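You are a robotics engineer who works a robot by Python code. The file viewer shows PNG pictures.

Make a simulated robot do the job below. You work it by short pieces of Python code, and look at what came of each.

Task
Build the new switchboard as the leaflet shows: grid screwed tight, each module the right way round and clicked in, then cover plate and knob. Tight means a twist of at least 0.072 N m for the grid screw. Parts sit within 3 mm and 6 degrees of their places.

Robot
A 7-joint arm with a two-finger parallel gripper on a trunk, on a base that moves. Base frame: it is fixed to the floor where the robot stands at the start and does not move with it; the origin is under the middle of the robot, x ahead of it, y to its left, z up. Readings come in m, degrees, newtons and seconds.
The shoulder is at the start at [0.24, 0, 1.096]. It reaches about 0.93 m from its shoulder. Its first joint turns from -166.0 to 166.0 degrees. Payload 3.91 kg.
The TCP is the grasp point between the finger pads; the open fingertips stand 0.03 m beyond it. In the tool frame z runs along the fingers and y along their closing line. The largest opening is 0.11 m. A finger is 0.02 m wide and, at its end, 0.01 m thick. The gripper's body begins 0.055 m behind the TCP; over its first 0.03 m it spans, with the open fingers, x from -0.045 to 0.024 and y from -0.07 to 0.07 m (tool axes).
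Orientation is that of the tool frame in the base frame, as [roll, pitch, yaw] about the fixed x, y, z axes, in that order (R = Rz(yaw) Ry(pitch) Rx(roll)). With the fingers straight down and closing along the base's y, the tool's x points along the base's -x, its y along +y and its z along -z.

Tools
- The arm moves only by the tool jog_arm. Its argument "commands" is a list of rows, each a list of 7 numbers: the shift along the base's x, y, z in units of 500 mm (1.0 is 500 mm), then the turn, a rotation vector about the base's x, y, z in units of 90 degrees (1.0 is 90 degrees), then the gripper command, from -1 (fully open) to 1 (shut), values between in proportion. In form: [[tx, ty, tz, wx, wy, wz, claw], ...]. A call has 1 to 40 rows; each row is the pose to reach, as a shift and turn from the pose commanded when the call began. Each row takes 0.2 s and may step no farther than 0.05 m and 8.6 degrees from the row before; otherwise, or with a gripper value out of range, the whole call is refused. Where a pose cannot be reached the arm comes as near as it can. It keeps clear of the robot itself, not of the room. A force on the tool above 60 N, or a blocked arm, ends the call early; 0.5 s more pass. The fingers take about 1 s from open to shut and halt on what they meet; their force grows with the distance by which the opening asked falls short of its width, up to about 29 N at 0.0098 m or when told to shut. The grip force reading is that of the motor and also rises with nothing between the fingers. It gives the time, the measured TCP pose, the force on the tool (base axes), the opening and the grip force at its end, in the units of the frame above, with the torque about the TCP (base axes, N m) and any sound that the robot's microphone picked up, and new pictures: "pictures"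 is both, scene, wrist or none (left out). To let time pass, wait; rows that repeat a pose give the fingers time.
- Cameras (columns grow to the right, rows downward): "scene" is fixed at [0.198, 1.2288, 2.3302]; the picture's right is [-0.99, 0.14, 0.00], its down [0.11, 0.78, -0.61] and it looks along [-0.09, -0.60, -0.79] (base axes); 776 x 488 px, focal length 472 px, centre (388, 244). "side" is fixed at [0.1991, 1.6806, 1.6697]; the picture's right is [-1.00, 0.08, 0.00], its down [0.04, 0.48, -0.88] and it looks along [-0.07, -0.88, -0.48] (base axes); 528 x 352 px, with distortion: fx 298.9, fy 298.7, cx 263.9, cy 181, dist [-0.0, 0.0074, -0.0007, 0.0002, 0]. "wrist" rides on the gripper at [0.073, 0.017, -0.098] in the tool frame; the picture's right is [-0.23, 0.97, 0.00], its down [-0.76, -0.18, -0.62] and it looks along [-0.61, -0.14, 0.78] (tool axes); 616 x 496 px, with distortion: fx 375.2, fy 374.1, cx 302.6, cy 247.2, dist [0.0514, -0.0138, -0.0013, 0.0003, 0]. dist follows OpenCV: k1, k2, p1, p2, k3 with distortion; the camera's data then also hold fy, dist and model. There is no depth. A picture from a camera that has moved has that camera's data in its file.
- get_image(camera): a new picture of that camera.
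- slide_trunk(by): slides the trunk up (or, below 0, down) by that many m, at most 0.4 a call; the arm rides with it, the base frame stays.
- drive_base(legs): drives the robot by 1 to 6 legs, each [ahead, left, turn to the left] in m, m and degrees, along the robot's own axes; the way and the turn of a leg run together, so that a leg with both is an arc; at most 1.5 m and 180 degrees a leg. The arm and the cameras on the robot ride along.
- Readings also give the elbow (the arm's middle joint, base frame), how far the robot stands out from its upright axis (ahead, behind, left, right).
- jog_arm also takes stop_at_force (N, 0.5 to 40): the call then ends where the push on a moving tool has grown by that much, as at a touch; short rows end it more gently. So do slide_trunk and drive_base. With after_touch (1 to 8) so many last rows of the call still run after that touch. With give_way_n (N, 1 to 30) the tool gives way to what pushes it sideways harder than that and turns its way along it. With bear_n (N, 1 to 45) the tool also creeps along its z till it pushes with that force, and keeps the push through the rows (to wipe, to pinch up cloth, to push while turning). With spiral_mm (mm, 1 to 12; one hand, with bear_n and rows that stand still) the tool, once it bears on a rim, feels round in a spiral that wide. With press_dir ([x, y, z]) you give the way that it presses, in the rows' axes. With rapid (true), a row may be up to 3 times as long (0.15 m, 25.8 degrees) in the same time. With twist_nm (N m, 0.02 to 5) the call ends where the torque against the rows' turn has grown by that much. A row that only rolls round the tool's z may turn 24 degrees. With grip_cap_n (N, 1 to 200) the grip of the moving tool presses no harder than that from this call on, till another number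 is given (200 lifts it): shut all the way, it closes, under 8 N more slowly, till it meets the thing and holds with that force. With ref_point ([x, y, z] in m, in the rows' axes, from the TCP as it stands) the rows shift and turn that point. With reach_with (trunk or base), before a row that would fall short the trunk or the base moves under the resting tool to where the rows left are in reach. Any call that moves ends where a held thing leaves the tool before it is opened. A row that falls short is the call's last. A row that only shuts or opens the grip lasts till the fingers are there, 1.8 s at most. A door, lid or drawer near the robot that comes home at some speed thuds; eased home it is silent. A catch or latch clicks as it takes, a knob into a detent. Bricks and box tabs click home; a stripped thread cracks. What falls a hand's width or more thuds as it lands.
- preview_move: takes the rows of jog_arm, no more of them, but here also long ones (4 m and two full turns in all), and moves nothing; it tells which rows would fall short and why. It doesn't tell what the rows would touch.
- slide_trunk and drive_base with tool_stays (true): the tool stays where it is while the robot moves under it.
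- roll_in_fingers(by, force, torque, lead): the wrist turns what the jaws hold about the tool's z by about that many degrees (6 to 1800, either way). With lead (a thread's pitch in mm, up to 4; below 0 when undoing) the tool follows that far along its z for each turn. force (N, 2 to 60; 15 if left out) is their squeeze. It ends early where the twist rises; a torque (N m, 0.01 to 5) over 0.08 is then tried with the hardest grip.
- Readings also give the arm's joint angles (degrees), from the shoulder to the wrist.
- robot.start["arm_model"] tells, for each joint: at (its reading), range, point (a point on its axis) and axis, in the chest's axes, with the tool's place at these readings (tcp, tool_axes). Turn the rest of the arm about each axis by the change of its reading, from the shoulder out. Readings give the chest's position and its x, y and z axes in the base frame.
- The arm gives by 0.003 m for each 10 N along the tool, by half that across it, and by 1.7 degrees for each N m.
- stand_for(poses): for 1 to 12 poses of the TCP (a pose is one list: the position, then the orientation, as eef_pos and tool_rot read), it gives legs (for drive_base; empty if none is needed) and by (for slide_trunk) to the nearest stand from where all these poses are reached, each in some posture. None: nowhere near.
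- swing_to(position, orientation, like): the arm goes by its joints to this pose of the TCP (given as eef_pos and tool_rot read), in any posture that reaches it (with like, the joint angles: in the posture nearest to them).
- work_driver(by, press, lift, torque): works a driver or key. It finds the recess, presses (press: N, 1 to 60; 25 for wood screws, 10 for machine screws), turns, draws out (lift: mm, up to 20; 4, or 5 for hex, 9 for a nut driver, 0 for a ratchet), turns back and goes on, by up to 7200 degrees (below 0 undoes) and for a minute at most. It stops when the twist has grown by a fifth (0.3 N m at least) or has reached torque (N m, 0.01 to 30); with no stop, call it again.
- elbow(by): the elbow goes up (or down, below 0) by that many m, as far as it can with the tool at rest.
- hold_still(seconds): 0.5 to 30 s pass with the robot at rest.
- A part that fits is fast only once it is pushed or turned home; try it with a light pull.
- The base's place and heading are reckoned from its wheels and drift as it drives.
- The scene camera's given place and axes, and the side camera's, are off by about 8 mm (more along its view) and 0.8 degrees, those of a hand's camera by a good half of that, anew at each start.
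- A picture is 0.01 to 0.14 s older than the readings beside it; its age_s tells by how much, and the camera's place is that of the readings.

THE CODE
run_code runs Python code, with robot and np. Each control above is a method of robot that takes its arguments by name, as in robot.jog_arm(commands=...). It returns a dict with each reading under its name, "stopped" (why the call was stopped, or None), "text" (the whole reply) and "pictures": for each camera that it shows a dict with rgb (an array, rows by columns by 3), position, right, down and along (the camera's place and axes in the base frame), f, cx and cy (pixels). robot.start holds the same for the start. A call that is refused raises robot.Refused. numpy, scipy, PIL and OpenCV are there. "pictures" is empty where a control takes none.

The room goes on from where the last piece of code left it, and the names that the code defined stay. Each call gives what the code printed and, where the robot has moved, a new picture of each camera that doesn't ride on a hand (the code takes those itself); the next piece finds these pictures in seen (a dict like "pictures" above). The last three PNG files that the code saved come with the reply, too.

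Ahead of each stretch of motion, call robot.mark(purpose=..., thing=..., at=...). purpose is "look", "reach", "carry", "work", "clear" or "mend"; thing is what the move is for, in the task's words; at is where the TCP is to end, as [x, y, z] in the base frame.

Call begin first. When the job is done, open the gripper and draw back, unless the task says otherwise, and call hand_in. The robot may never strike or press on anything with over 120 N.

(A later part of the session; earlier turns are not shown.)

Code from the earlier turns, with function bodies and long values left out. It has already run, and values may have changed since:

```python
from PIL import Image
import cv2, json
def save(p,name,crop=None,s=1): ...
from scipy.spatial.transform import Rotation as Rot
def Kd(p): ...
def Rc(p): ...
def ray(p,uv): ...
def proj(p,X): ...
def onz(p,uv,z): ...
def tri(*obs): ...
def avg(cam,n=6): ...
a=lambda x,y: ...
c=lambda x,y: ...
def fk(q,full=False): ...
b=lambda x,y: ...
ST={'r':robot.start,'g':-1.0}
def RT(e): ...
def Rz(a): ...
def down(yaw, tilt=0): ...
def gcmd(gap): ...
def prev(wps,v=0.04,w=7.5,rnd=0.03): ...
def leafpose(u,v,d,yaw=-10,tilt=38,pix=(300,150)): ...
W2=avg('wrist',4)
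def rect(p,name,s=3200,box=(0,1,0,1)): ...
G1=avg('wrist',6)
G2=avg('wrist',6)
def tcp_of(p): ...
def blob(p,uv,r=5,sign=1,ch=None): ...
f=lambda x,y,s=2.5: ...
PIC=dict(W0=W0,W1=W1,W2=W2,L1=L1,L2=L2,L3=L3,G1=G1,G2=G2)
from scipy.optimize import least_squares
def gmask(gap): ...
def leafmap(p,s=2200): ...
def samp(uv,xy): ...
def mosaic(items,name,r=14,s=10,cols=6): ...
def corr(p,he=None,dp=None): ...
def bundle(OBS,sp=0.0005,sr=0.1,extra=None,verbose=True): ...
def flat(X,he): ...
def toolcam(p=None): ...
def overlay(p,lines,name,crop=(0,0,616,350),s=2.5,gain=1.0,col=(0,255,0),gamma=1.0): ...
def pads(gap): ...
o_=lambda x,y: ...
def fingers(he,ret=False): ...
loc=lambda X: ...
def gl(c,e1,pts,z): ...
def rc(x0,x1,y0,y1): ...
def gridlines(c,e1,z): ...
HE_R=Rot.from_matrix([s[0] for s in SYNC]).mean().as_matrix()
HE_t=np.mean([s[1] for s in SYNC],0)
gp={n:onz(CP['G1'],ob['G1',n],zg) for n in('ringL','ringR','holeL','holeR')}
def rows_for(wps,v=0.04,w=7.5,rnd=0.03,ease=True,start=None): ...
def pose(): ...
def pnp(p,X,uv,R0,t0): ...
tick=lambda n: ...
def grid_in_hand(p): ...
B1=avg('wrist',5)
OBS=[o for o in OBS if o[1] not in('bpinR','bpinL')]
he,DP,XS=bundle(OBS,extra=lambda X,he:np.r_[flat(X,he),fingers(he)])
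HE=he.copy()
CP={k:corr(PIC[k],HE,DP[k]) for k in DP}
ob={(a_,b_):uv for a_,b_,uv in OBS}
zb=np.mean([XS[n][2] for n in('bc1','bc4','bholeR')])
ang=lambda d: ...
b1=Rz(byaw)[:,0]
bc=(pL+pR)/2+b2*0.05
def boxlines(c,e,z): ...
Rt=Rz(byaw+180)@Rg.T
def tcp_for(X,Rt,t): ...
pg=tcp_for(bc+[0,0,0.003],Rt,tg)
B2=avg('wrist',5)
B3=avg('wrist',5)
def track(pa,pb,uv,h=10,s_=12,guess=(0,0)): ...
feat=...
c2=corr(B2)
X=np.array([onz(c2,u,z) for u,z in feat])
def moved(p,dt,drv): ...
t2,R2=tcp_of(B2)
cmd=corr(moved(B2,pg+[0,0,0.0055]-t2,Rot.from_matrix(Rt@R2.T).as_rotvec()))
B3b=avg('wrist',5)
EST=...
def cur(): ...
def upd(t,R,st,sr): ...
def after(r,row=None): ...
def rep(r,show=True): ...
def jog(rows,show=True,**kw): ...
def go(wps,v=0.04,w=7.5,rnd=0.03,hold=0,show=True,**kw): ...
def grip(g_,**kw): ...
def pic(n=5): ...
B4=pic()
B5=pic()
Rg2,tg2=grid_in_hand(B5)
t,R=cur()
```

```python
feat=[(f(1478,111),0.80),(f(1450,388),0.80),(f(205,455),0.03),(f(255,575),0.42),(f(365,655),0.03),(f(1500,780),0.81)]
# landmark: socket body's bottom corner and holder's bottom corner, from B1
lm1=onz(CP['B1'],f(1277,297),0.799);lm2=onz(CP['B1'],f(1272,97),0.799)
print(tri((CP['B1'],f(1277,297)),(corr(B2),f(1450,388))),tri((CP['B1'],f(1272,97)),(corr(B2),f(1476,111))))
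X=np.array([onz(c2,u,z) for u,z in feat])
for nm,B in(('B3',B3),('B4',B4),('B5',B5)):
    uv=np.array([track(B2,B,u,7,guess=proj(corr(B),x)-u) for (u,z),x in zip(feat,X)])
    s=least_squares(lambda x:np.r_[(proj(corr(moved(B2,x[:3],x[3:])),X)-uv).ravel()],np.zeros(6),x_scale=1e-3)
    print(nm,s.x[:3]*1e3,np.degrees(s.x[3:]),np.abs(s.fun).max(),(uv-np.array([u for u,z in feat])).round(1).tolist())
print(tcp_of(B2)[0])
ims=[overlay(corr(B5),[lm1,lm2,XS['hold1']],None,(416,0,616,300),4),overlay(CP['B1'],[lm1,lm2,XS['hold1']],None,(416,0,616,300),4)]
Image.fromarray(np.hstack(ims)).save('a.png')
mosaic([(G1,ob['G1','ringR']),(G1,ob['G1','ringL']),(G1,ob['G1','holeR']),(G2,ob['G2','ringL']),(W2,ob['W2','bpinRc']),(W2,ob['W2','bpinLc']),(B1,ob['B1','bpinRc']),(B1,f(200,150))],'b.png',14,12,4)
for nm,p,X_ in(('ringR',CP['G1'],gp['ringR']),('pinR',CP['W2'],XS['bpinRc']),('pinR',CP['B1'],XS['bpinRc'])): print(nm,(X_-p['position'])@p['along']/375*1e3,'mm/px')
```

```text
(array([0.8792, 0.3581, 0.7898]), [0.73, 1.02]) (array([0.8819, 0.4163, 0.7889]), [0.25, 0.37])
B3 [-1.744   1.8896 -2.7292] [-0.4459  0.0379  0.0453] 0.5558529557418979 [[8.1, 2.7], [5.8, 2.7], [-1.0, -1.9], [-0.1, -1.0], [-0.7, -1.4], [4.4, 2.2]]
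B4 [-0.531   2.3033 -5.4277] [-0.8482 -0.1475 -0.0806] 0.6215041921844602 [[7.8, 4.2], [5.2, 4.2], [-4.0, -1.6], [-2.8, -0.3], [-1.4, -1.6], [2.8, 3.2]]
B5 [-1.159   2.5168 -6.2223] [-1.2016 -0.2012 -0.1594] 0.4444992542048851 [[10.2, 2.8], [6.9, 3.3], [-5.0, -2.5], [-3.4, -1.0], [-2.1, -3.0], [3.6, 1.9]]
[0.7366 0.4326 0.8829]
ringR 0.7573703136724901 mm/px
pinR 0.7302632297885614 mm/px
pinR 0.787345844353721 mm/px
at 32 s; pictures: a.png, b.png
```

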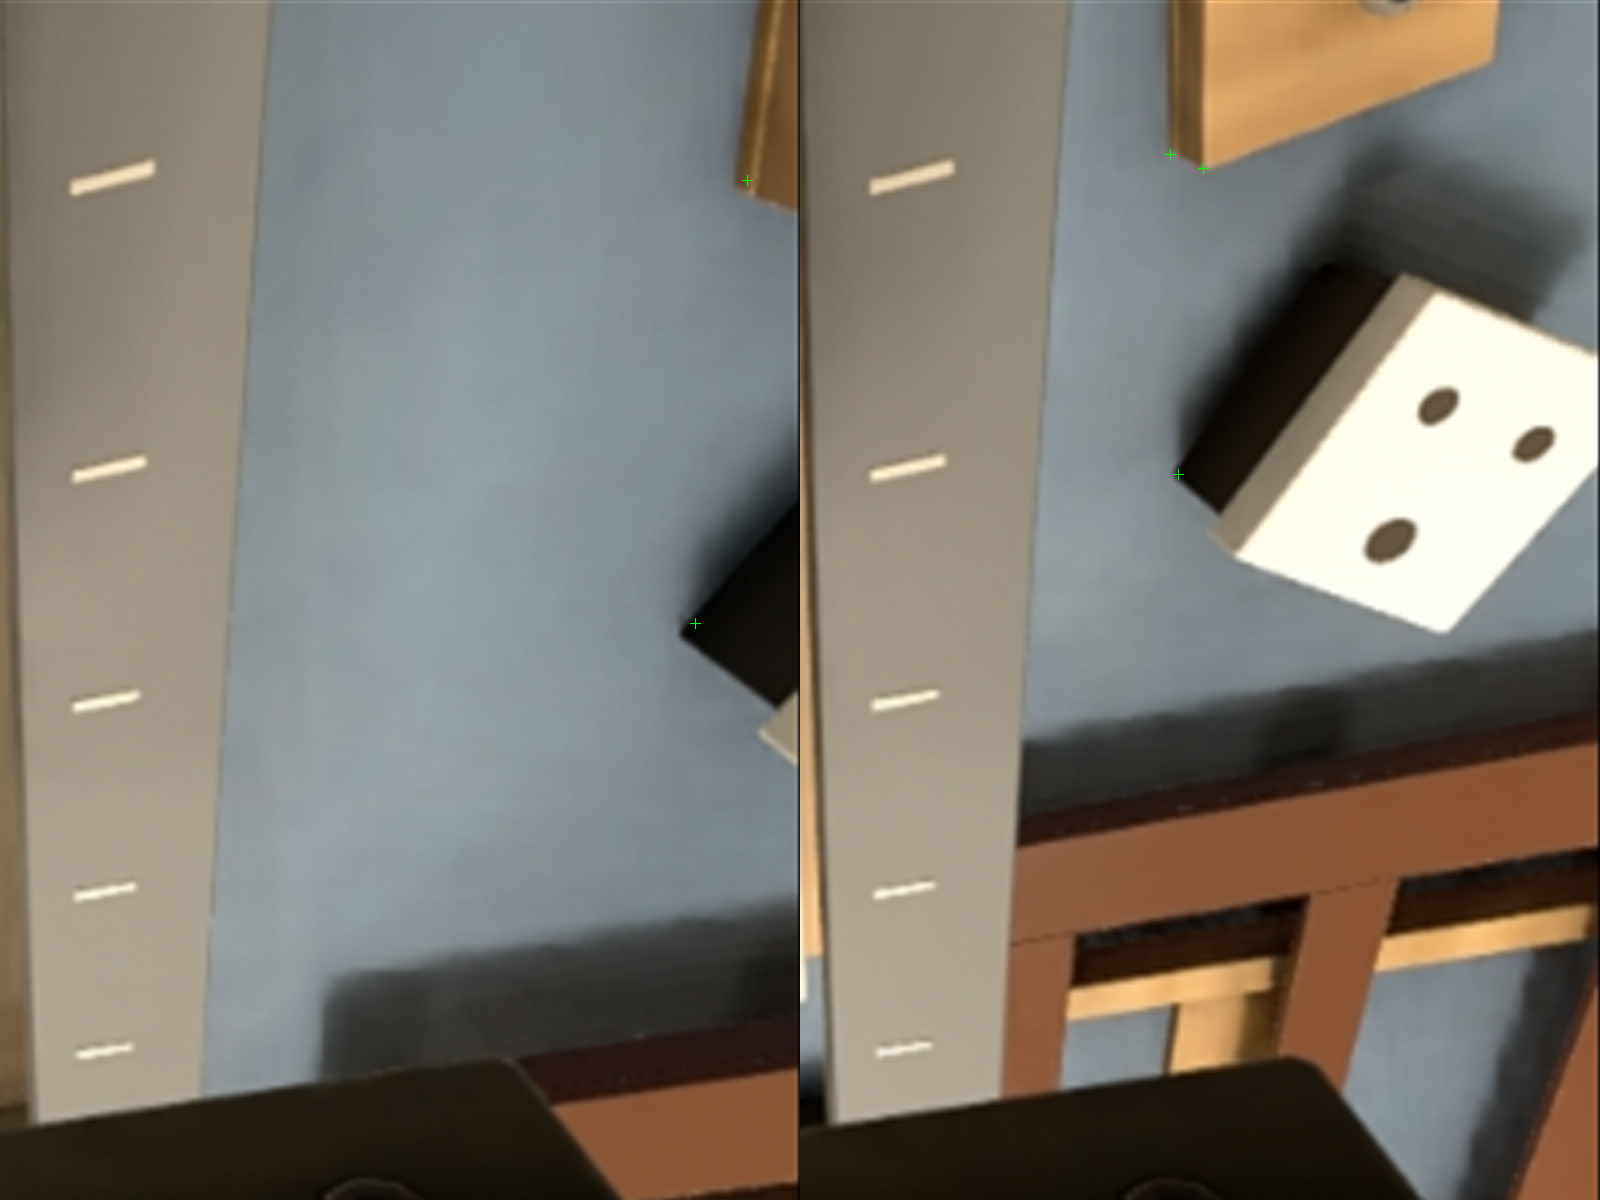

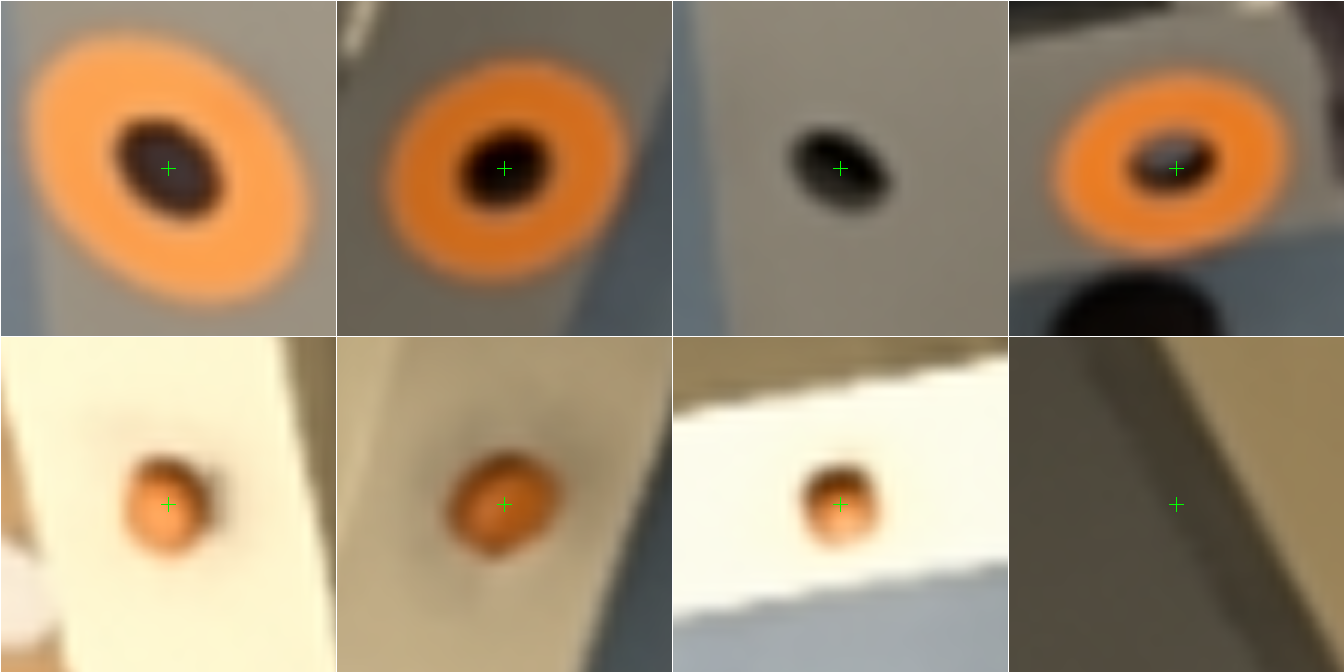

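```python
PIC.update(B2=B2,B3=B3,B5=B5)
Xs=onz(CP['B1'],f(1277,297),0.798);Xh=np.r_[XS['hold1'][:2],0.798];Xf=onz(CP['B1'],f(1301,336),0.822)
items=[]
for k in('W2','B1','B2','B5'):
    cp=CP[k] if k in CP else corr(PIC[k])
    for n,X_ in(('skb',Xs),('hb',Xh),('skf',Xf)): items.append((PIC[k],proj(cp,X_),k+n))
def bright(p,g=0.6):
    q=dict(p);q['rgb']=(255*(p['rgb']/255.)**g).astype(np.uint8);return q
mosaic([(bright(p),u,n) for p,u,n in items],'a.png',12,12,6)
overlay(CP['W2'],[Xs,Xh,Xf],'b.png',(280,120,480,240),7,gamma=0.6)
```

```text
at 32 s; pictures: a.png, b.png
```

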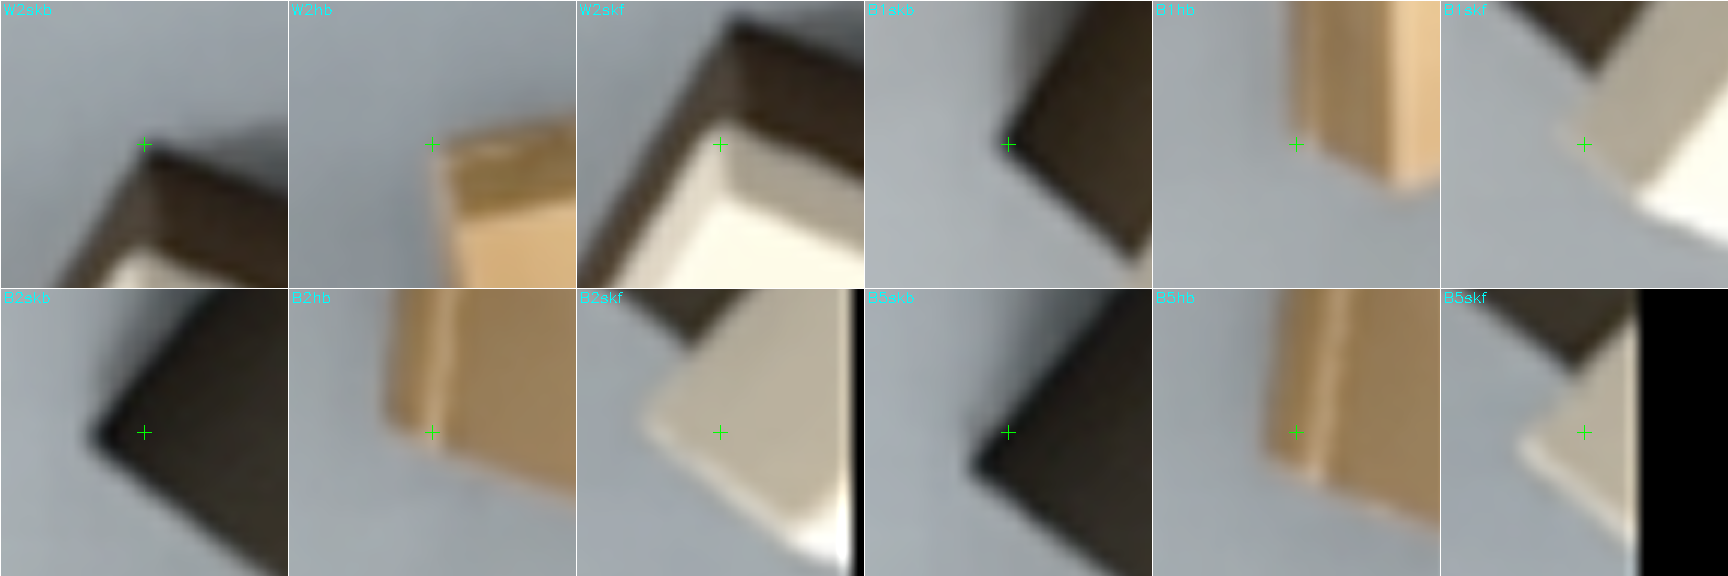

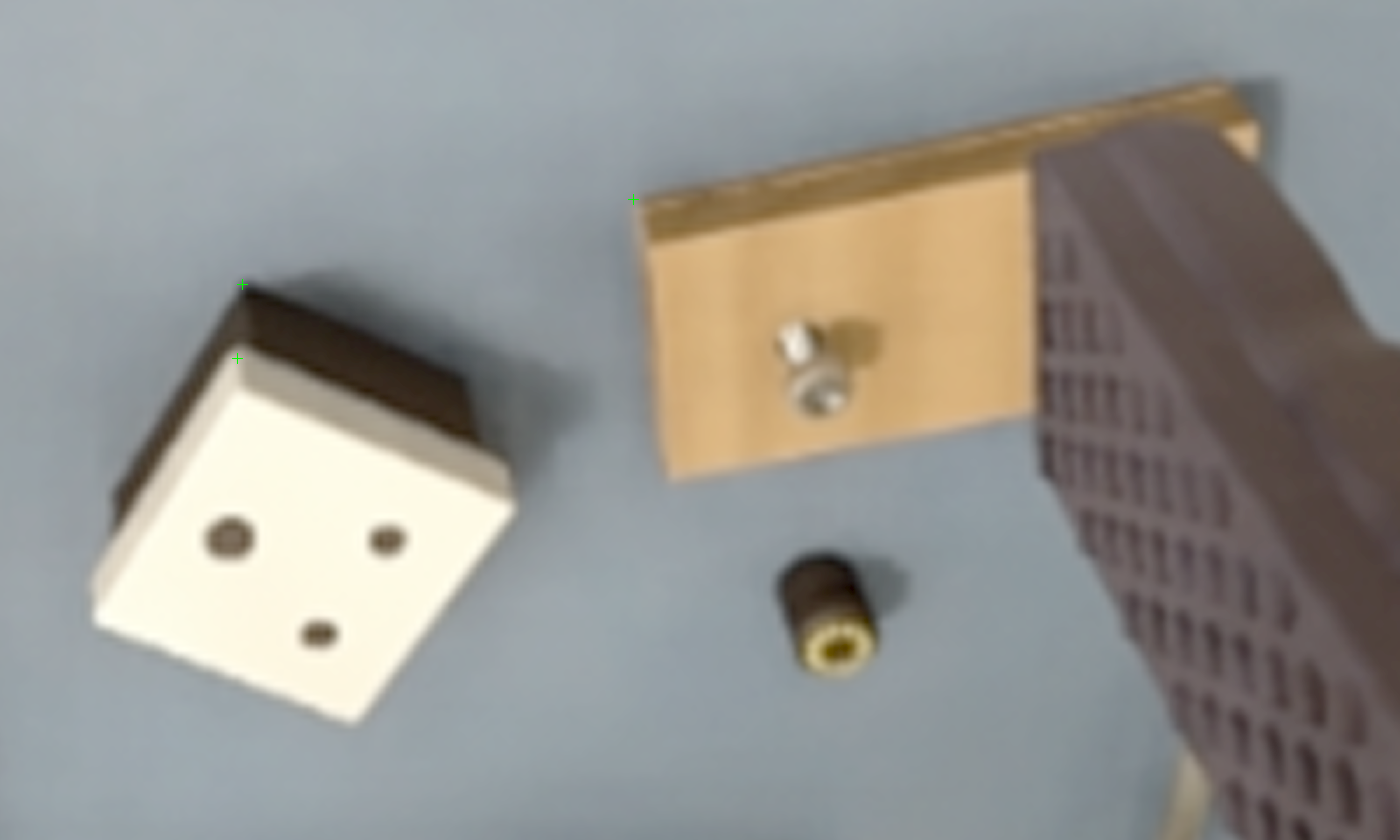

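```python
offs=[(.25,-.5),(-.2,-.1),(.2,-2.2),(-1.25,-.2),(-.9,-.75),(-2.3,-1.2),(-5,.3),(-4.3,-.8),(-7,-1.2),(-3.5,2.9),(-3,2.1),(-5.8,1.2)]
for (p,u,n),o in zip(items,offs): OBS.append((n[:2],n[2:],u+np.array(o)))
for i,(u,z) in enumerate(feat[2:5]):
    OBS.append(('B2','ft%d'%i,u));OBS.append(('B5','ft%d'%i,np.array(track(B2,B5,u,7,guess=(-3,-2)),float)))
OBS=[o for o in OBS if o[1] not in('rg1','rg2')]
def ftp(X): return np.array([(X['ft0'][2]-.03)/.03,(X['ft1'][2]-.42)/.1,(X['ft2'][2]-.03)/.03])
def bundle(OBS,sp=0.00065,sr=0.17,extra=None,verbose=True,init={},tight={}):
    cn={}
    for o in OBS: cn.setdefault(o[1],[]).append(o)
    pn=[n for n in cn if len(cn[n])>1];ob=[o for o in OBS if o[1] in pn];cams=sorted(set(o[0] for o in ob))
    X0=np.array([init[n] if n in init else tri(*[(corr(PIC[o[0]]),o[2]) for o in cn[n]])[0] for n in pn])
    grp={c_:(np.array([pn.index(o[1]) for o in ob if o[0]==c_]),np.array([o[2] for o in ob if o[0]==c_])) for c_ in cams}
    k_=np.array([tight.get(c_,1) for c_ in cams])[:,None]
    def un(x): return x[:6],x[6:6+6*len(cams)].reshape(-1,6),x[6+6*len(cams):].reshape(-1,3)
    def res(x):
        he,dp,X=un(x);r=[]
        for i,c_ in enumerate(cams):
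            e=(proj(corr(PIC[c_],he,dp[i]),X[grp[c_][0]])-grp[c_][1])/0.3
            n=np.linalg.norm(e,axis=1,keepdims=True)+1e-9
            r.append((e*np.sqrt(9*np.log1p(n*n/9))/n).ravel())
        r+=[he[:3]/np.radians(.45),he[3:]/.006,(dp[:,:3]/np.radians(sr)/k_).ravel(),(dp[:,3:]/sp/k_).ravel()]
        if extra: r.append(extra(dict(zip(pn,X)),he))
        return np.concatenate(r)
    s=least_squares(res,np.r_[HE,np.zeros(6*len(cams)),X0.ravel()],x_scale=0.001,max_nfev=25)
    he,dp,X=un(s.x);C=np.linalg.pinv(s.jac.T@s.jac)
    if verbose:
        print('he rot deg',np.degrees(he[:3]),'+-',np.degrees(np.sqrt(np.diag(C)[:3])),'shift tool mm',HE_R@he[3:]*1e3,'+-',np.sqrt(np.diag(HE_R@C[3:6,3:6]@HE_R.T))*1e3)
        for i,c_ in enumerate(cams):
            e=np.linalg.norm(proj(corr(PIC[c_],he,dp[i]),X[grp[c_][0]])-grp[c_][1],axis=1)
            print(c_,'drot',np.degrees(dp[i,:3]).round(2),'dpos',(dp[i,3:]*1e3).round(2),'med %.2f max %.1f'%(np.median(e),e.max()))
    return he,dict(zip(cams,dp)),dict(zip(pn,X))
he,DP,XS=bundle(OBS,extra=lambda X,he:np.r_[flat(X,he),fingers(he),ftp(X)],init={'ft%d'%i:X[2+i] for i in range(3)})
HE=he.copy();CP={k:corr(PIC[k],HE,DP[k]) for k in DP};ob={(a_,b_):uv for a_,b_,uv in OBS}
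zb=np.mean([XS[n][2] for n in('bc1','bc4','bholeR')])
pR=onz(CP['W2'],ob['W2','bpinRc'],XS['bpinRc'][2]);pL=onz(CP['W2'],ob['W2','bpinLc'],XS['bpinRc'][2])
byaw=ang(pL-pR);b1=Rz(byaw)[:,0];b2=Rz(byaw)[:,1];bc=(pL+pR)/2+b2*0.05;bc[2]=zb;print(bc,byaw,XS['skb'],XS['hb'],XS['skf'])
Rg2,tg2=grid_in_hand(B5)
t,R=tcp_of(B5);t=t+DP['B5'][3:];R=Rot.from_rotvec(DP['B5'][:3]).as_matrix()@R
print('grid',t+R@tg2-bc,Rot.from_matrix(R@Rg2).as_euler('xyz',degrees=True))
for nm,pin,x in(('R',pR,0.1038),('L',pL,-0.1038)): print(nm,(t+R@(tg2+Rg2@[x,0.05,0])-np.r_[pin[:2],zb])*1e3)
```

```text
he rot deg [-0.0802  0.2346 -0.1625] +- [0.1023 0.09   0.0802] shift tool mm [  5.4142   5.5188 -10.7872] +- [0.43   0.3265 0.8121]
B1 drot [-0.04  0.05 -0.02] dpos [ 0.09 -0.32  0.05] med 0.11 max 0.4
B2 drot [-0.08 -0.07  0.13] dpos [ 0.31 -0.71  0.23] med 0.18 max 0.4
B5 drot [ 0.04  0.02 -0.02] dpos [ 0.43  0.52 -0.41] med 0.14 max 0.4
G1 drot [ 0.09 -0.04  0.04] dpos [ 0.77 -0.02  0.04] med 0.10 max 4.8
G2 drot [-0.13 -0.08 -0.01] dpos [ 0.03 -0.34 -0.11] med 0.08 max 0.3
G3 drot [ 0.02  0.02 -0.01] dpos [-0.44  0.04 -0.17] med 0.08 max 0.3
G5 drot [ 0.07 -0.03 -0.15] dpos [0.51 0.5  0.13] med 0.05 max 0.1
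L1 drot [-0.06  0.1  -0.01] dpos [-0.37  0.18  0.08] med 0.03 max 2.8
L2 drot [0.15 0.01 0.08] dpos [-0.15  1.01 -0.1 ] med 0.03 max 0.3
L3 drot [-0.01  0.05 -0.1 ] dpos [ 0.14 -1.11 -0.54] med 0.04 max 0.1
M1 drot [0.04 0.09 0.05] dpos [-0.78 -0.19  0.42] med 0.11 max 0.2
W1 drot [ 0.05 -0.   -0.04] dpos [0.05 0.65 0.13] med 0.25 max 0.3
W2 drot [ 0.03 -0.04  0.04] dpos [-0.6  -0.23  0.25] med 0.13 max 0.5
[0.7342 0.4328 0.85  ] 79.83496842361703 [0.8747 0.3637 0.7989] [0.8779 0.4198 0.7975] [0.8713 0.3627 0.8213]
in hand [-0.9902 -0.1047 21.4587] [ 0.005  -0.1614  0.0311] 0.41447634621277984
grid [0.0008 0.0001 0.0065] [   0.4627   -0.6173 -100.042 ]
R [0.9839 0.1632 8.0376]
L [0.5633 0.3431 5.8012]
at 32 s; pictures: none, as the robot has not moved
```

```python
EST['t']=t;EST['R']=R;EST['vt']=0.3e-3**2
Rt=Rz(byaw+180)@Rg2.T;pg=tcp_for(bc+[0,0,0.003],Rt,tg2);print(pg,t)
Rm=Rot.from_matrix([Rt,Rt,R]).mean().as_matrix()
pg2=pg+[0,-0.0003,0]
r=go([(np.r_[pg2[:2],t[2]+0.0003],Rm),(pg2+[0,0,-0.004],Rm)],v=0.001,rnd=0.0003,stop_at_force=10)
B6=pic();Rg2,tg2=grid_in_hand(B6);t,R=cur();print(t+R@tg2-bc,Rot.from_matrix(R@Rg2).as_euler('xyz',degrees=True))
```

```text
[0.7345 0.4337 0.8744] [0.7351 0.4341 0.8779]
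t 34.4 est [0.7347 0.4336 0.8766] yaw -100.19 lean [-0.08  0.13] F [0.2, 0.5, 1.6] M [-0.03, -0.08, -0.01] gap 0.0205 gf 28.6 q [-95, 101, 100, 106, 82, 78, -89] | stopped: stopped in row 10: the force on the tool changed by as much as was asked; the commanded pose now lies on the row's line, as far along as the tool got
   > stopped in row 10: the force on the tool changed by as much as was asked; the commanded pose now lies on the row's line, as far along as the tool got
in hand [-1.0005 -0.0651 21.457 ] [-0.0485 -0.0544 -0.0648] 0.564690135916976
[ 0.0002 -0.0002  0.0052] [  -0.146     0.0562 -100.2579]
at 34 s; pictures: scene, side
```

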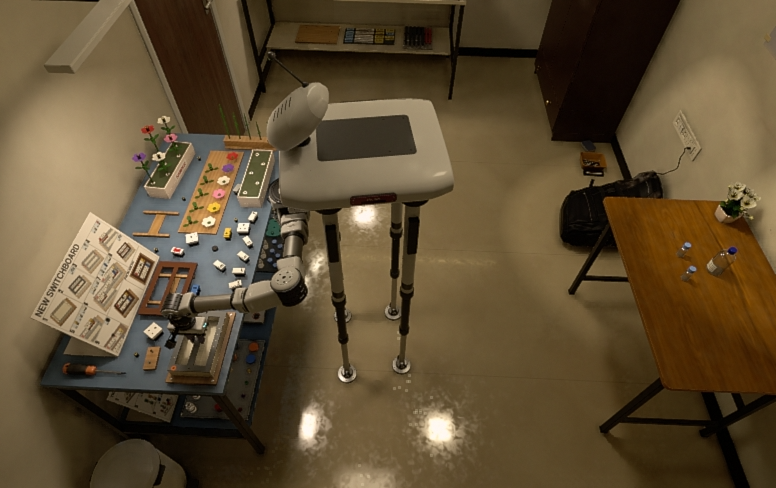

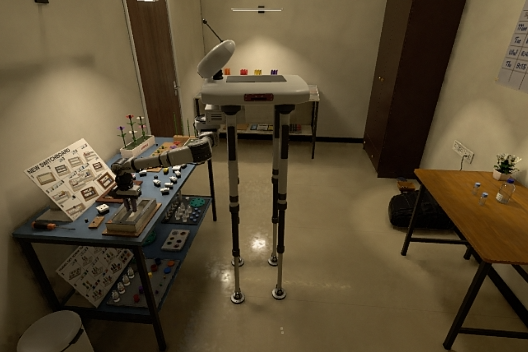

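```python
feat5=[ob['B5',n] for n in('skb','hb','ft0','ft1','ft2')];X5=np.array([XS[n] for n in('skb','hb','ft0','ft1','ft2')])
def relpose(B):
    uv=np.array([track(B5,B,u,7,guess=proj(corr(B),x)-proj(corr(B5),x)) for u,x in zip(feat5,X5)])
    base=proj(CP['B5'],X5)-np.array(feat5)
    s=least_squares(lambda x:np.r_[(proj(corr(B5,HE,DP['B5']+x),X5)-base-uv).ravel()/.2,x[:3]/.02,x[3:]/.005],np.zeros(6),x_scale=1e-3)
    print('rel to B5: rot',np.degrees(s.x[:3]),'shift',s.x[3:]*1e3,np.abs(s.fun).max())
relpose(B6)
r=jog([[0,0,0,0,0,0,1]]*8,bear_n=15)
B7=pic();Rg2,tg2=grid_in_hand(B7);t,R=cur();print(t+R@tg2-bc,Rot.from_matrix(R@Rg2).as_euler('xyz',degrees=True));relpose(B7)
overlay(corr(B7),gridlines(bc,b1,zb+.003),'a.png')
```

```text
rel to B5: rot [1.1875 0.3803 0.3717] shift [-2.1287 -0.9937  0.0768] 2.38790867437487
t 36.3 est [0.7348 0.4336 0.8766] yaw -100.20 lean [0.   0.12] F [-1.8, 0.0, 13.6] M [-0.01, 0.07, 0.02] gap 0.0205 gf 28.8 q [-95, 101, 100, 106, 82, 77, -89] | stopped: None
   > mean force: [-0.82, -0.07, 13.07]
in hand [-1.0025 -0.0699 21.4636] [-0.0694 -0.067  -0.0755] 0.564934491857457
[ 0.0004 -0.0002  0.0052] [  -0.0901    0.0514 -100.2725]
rel to B5: rot [1.1262 0.346  0.2813] shift [-1.7703 -0.8178 -0.2553] 2.1612882932571154
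at 36 s; pictures: scene, side, a.png
```

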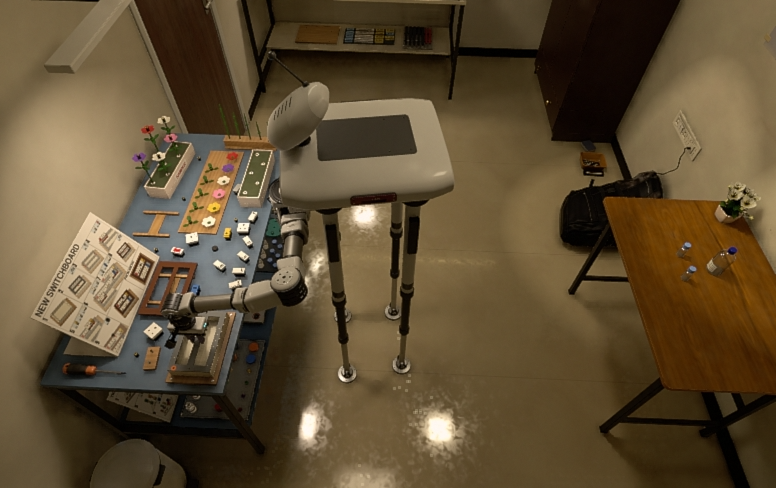

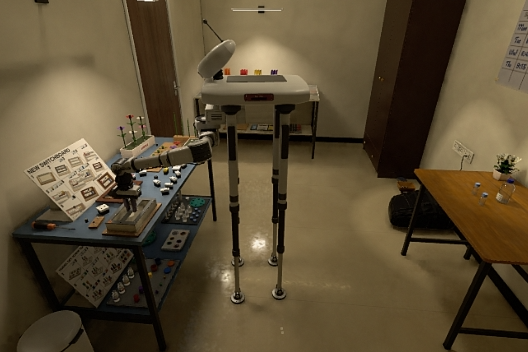

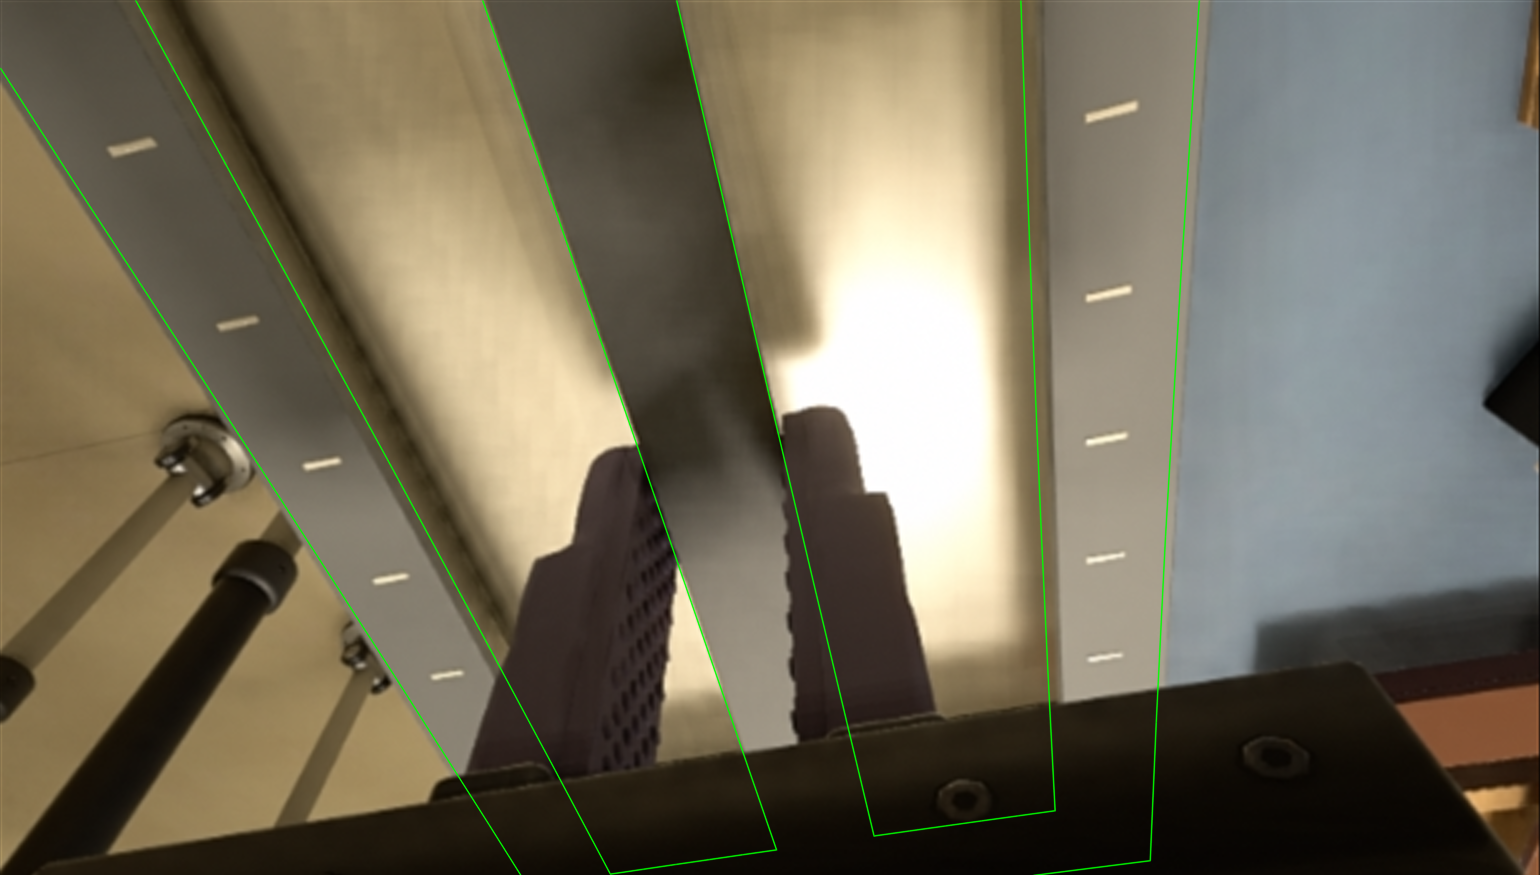

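```python
zG=(t+R@tg2)[2];GC=t+R@tg2;print(GC)
robot.mark(purpose='clear',thing='grid',at=[0.75,0.45,0.96])
jog([[0,0,0.004/0.5,0,0,0,1],[0,0,0.004/0.5,0,0,0,gcmd(0.04)],[0,0,0.004/0.5,0,0,0,gcmd(0.04)],[0,0,0.004/0.5,0,0,0,gcmd(0.04)]])
t,R=cur()
go([(t+[0,0,0.03],None),([0.775,0.445,0.965],down(252))],v=0.03,rnd=0.015)
B8=pic();overlay(corr(B8),gridlines(bc,b1,zG),'a.png')
robot.mark(purpose='reach',thing='grid screw',at=[0.9,0.44,0.855])
go([([0.895,0.462,0.905],down(260),gcmd(0.05))],v=0.035)
C1=pic();overlay(corr(C1),[],'b.png')
```

```text
[0.7346 0.4326 0.8552]
t 37.6 est [0.7339 0.433  0.8743] yaw -100.19 lean [-0.01  0.14] F [-0.4, 0.4, 0.0] M [0.0, 0.0, 0.01] gap 0.0394 gf 0.1 q [-95, 101, 100, 106, 82, 77, -89] | stopped: None
   > mean force: [0.03, 0.18, -0.32]
t 39.1 est [0.7758 0.4469 0.9661] yaw -108.07 lean [-0.01 -0.03] F [1.2, 0.8, 0.2] M [-0.02, -0.01, 0.02] gap 0.0394 gf 0.0 q [-90, 106, 93, 96, 74, 85, -77] | stopped: None
t 40.8 est [0.894  0.46   0.9038] yaw -99.90 lean [0.1  0.11] F [0.1, -0.7, -0.4] M [0.04, 0.0, 0.0] gap 0.05 gf 0.1 q [-69, 99, 100, 70, 78, 83, -80] | stopped: None
at 41 s; pictures: scene, side, a.png, b.png
```

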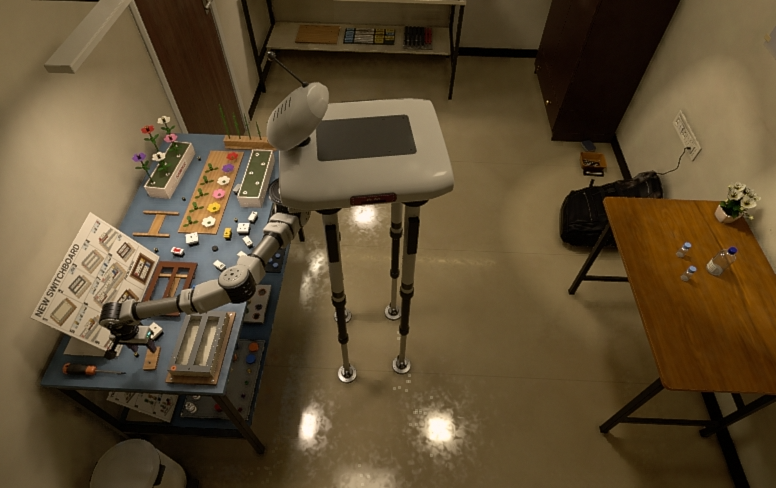

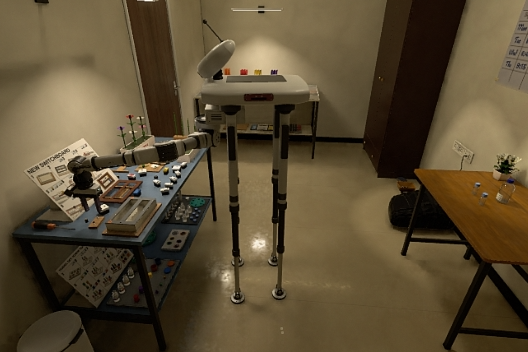

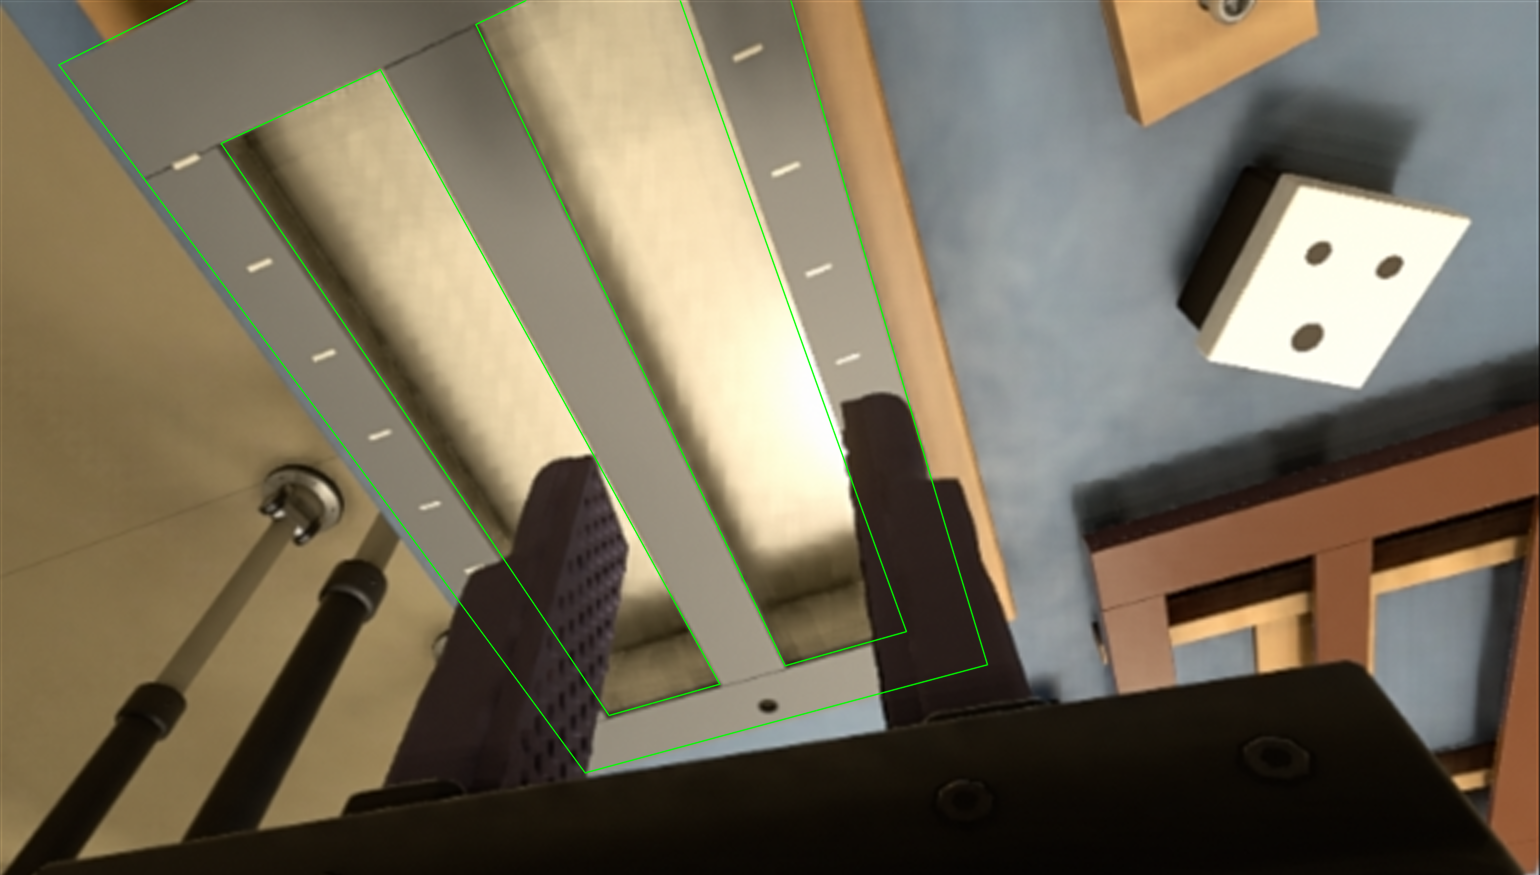

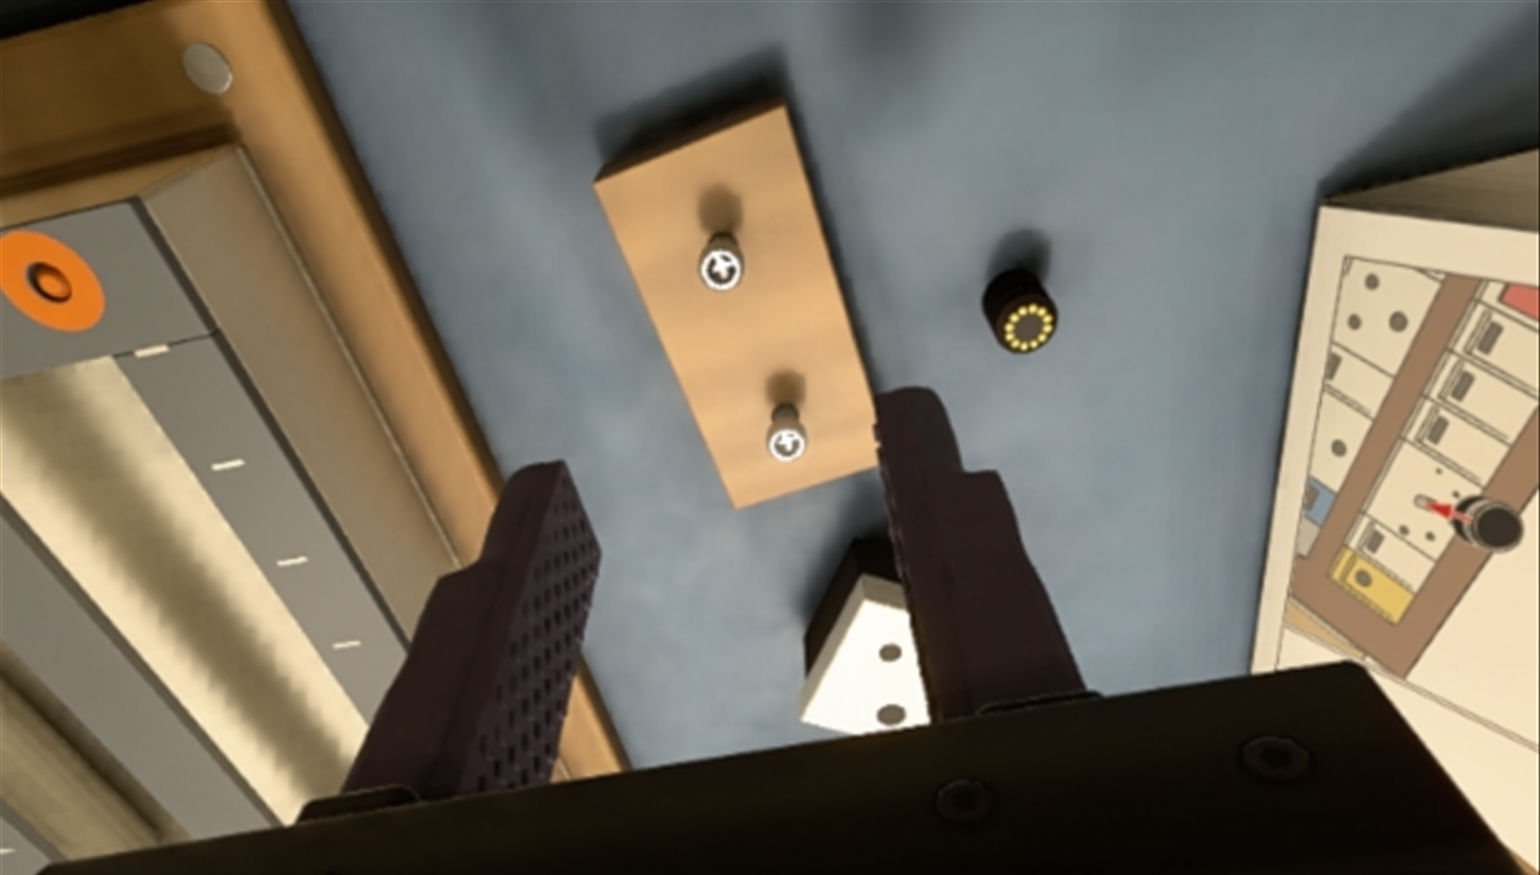

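```python
PIC.update(B8=B8,C1=C1)
def bpt(u,w,h=0): return np.r_[(bc+b1*u*1e-3+b2*w*1e-3)[:2],zG+h*1e-3]
new=[]
for k,lst in(('B8',[(4,1),(3,1),(2,1),(1,1),(0,1),(2,-1),(1,-1),(0,-1),(3,-1)]),('C1',[(4,-1),(3,-1),(2,-1),(1,-1)])):
    for i,s in lst:
        u=proj(corr(PIC[k]),bpt(i*22.63,59.4*s));new.append((k,'T%d_%d'%(i,s),blob(PIC[k],u,9)))
new+=[('B8','sk1E',blob(B8,f(1307,337),10,-1)),('B8','sk1a',blob(B8,f(1318,252),8,-1)),('B8','sk1b',blob(B8,f(1389,267),8,-1)),('C1','sk1a',blob(C1,f(890,652),7,-1)),('C1','sk1E',blob(C1,f(891,714),8,-1)),
('B8','hold1',f(1143,127)),('C1','hold1',f(738,510)),('B8','HR',blob(B8,f(768,706),6,-1)),('C1','scr1',f(786,443)),('C1','scr2',f(721,270)),('W2','scr1',f(794,353,2)),('C1','RL',f(50,281)),('C1','cyl2',f(1029,327)),('W2','cyl2',f(799,424,2))]
mosaic([(PIC[a_],uv,a_+b_) for a_,b_,uv in new[7:]],'a.png',13,9,7)
overlay(corr(C1),[],'b.png',(0,40,160,200),8)
overlay(corr(C1),[],'c.png',(250,70,350,200),9)
```

```text
at 41 s; pictures: a.png, b.png, c.png
```

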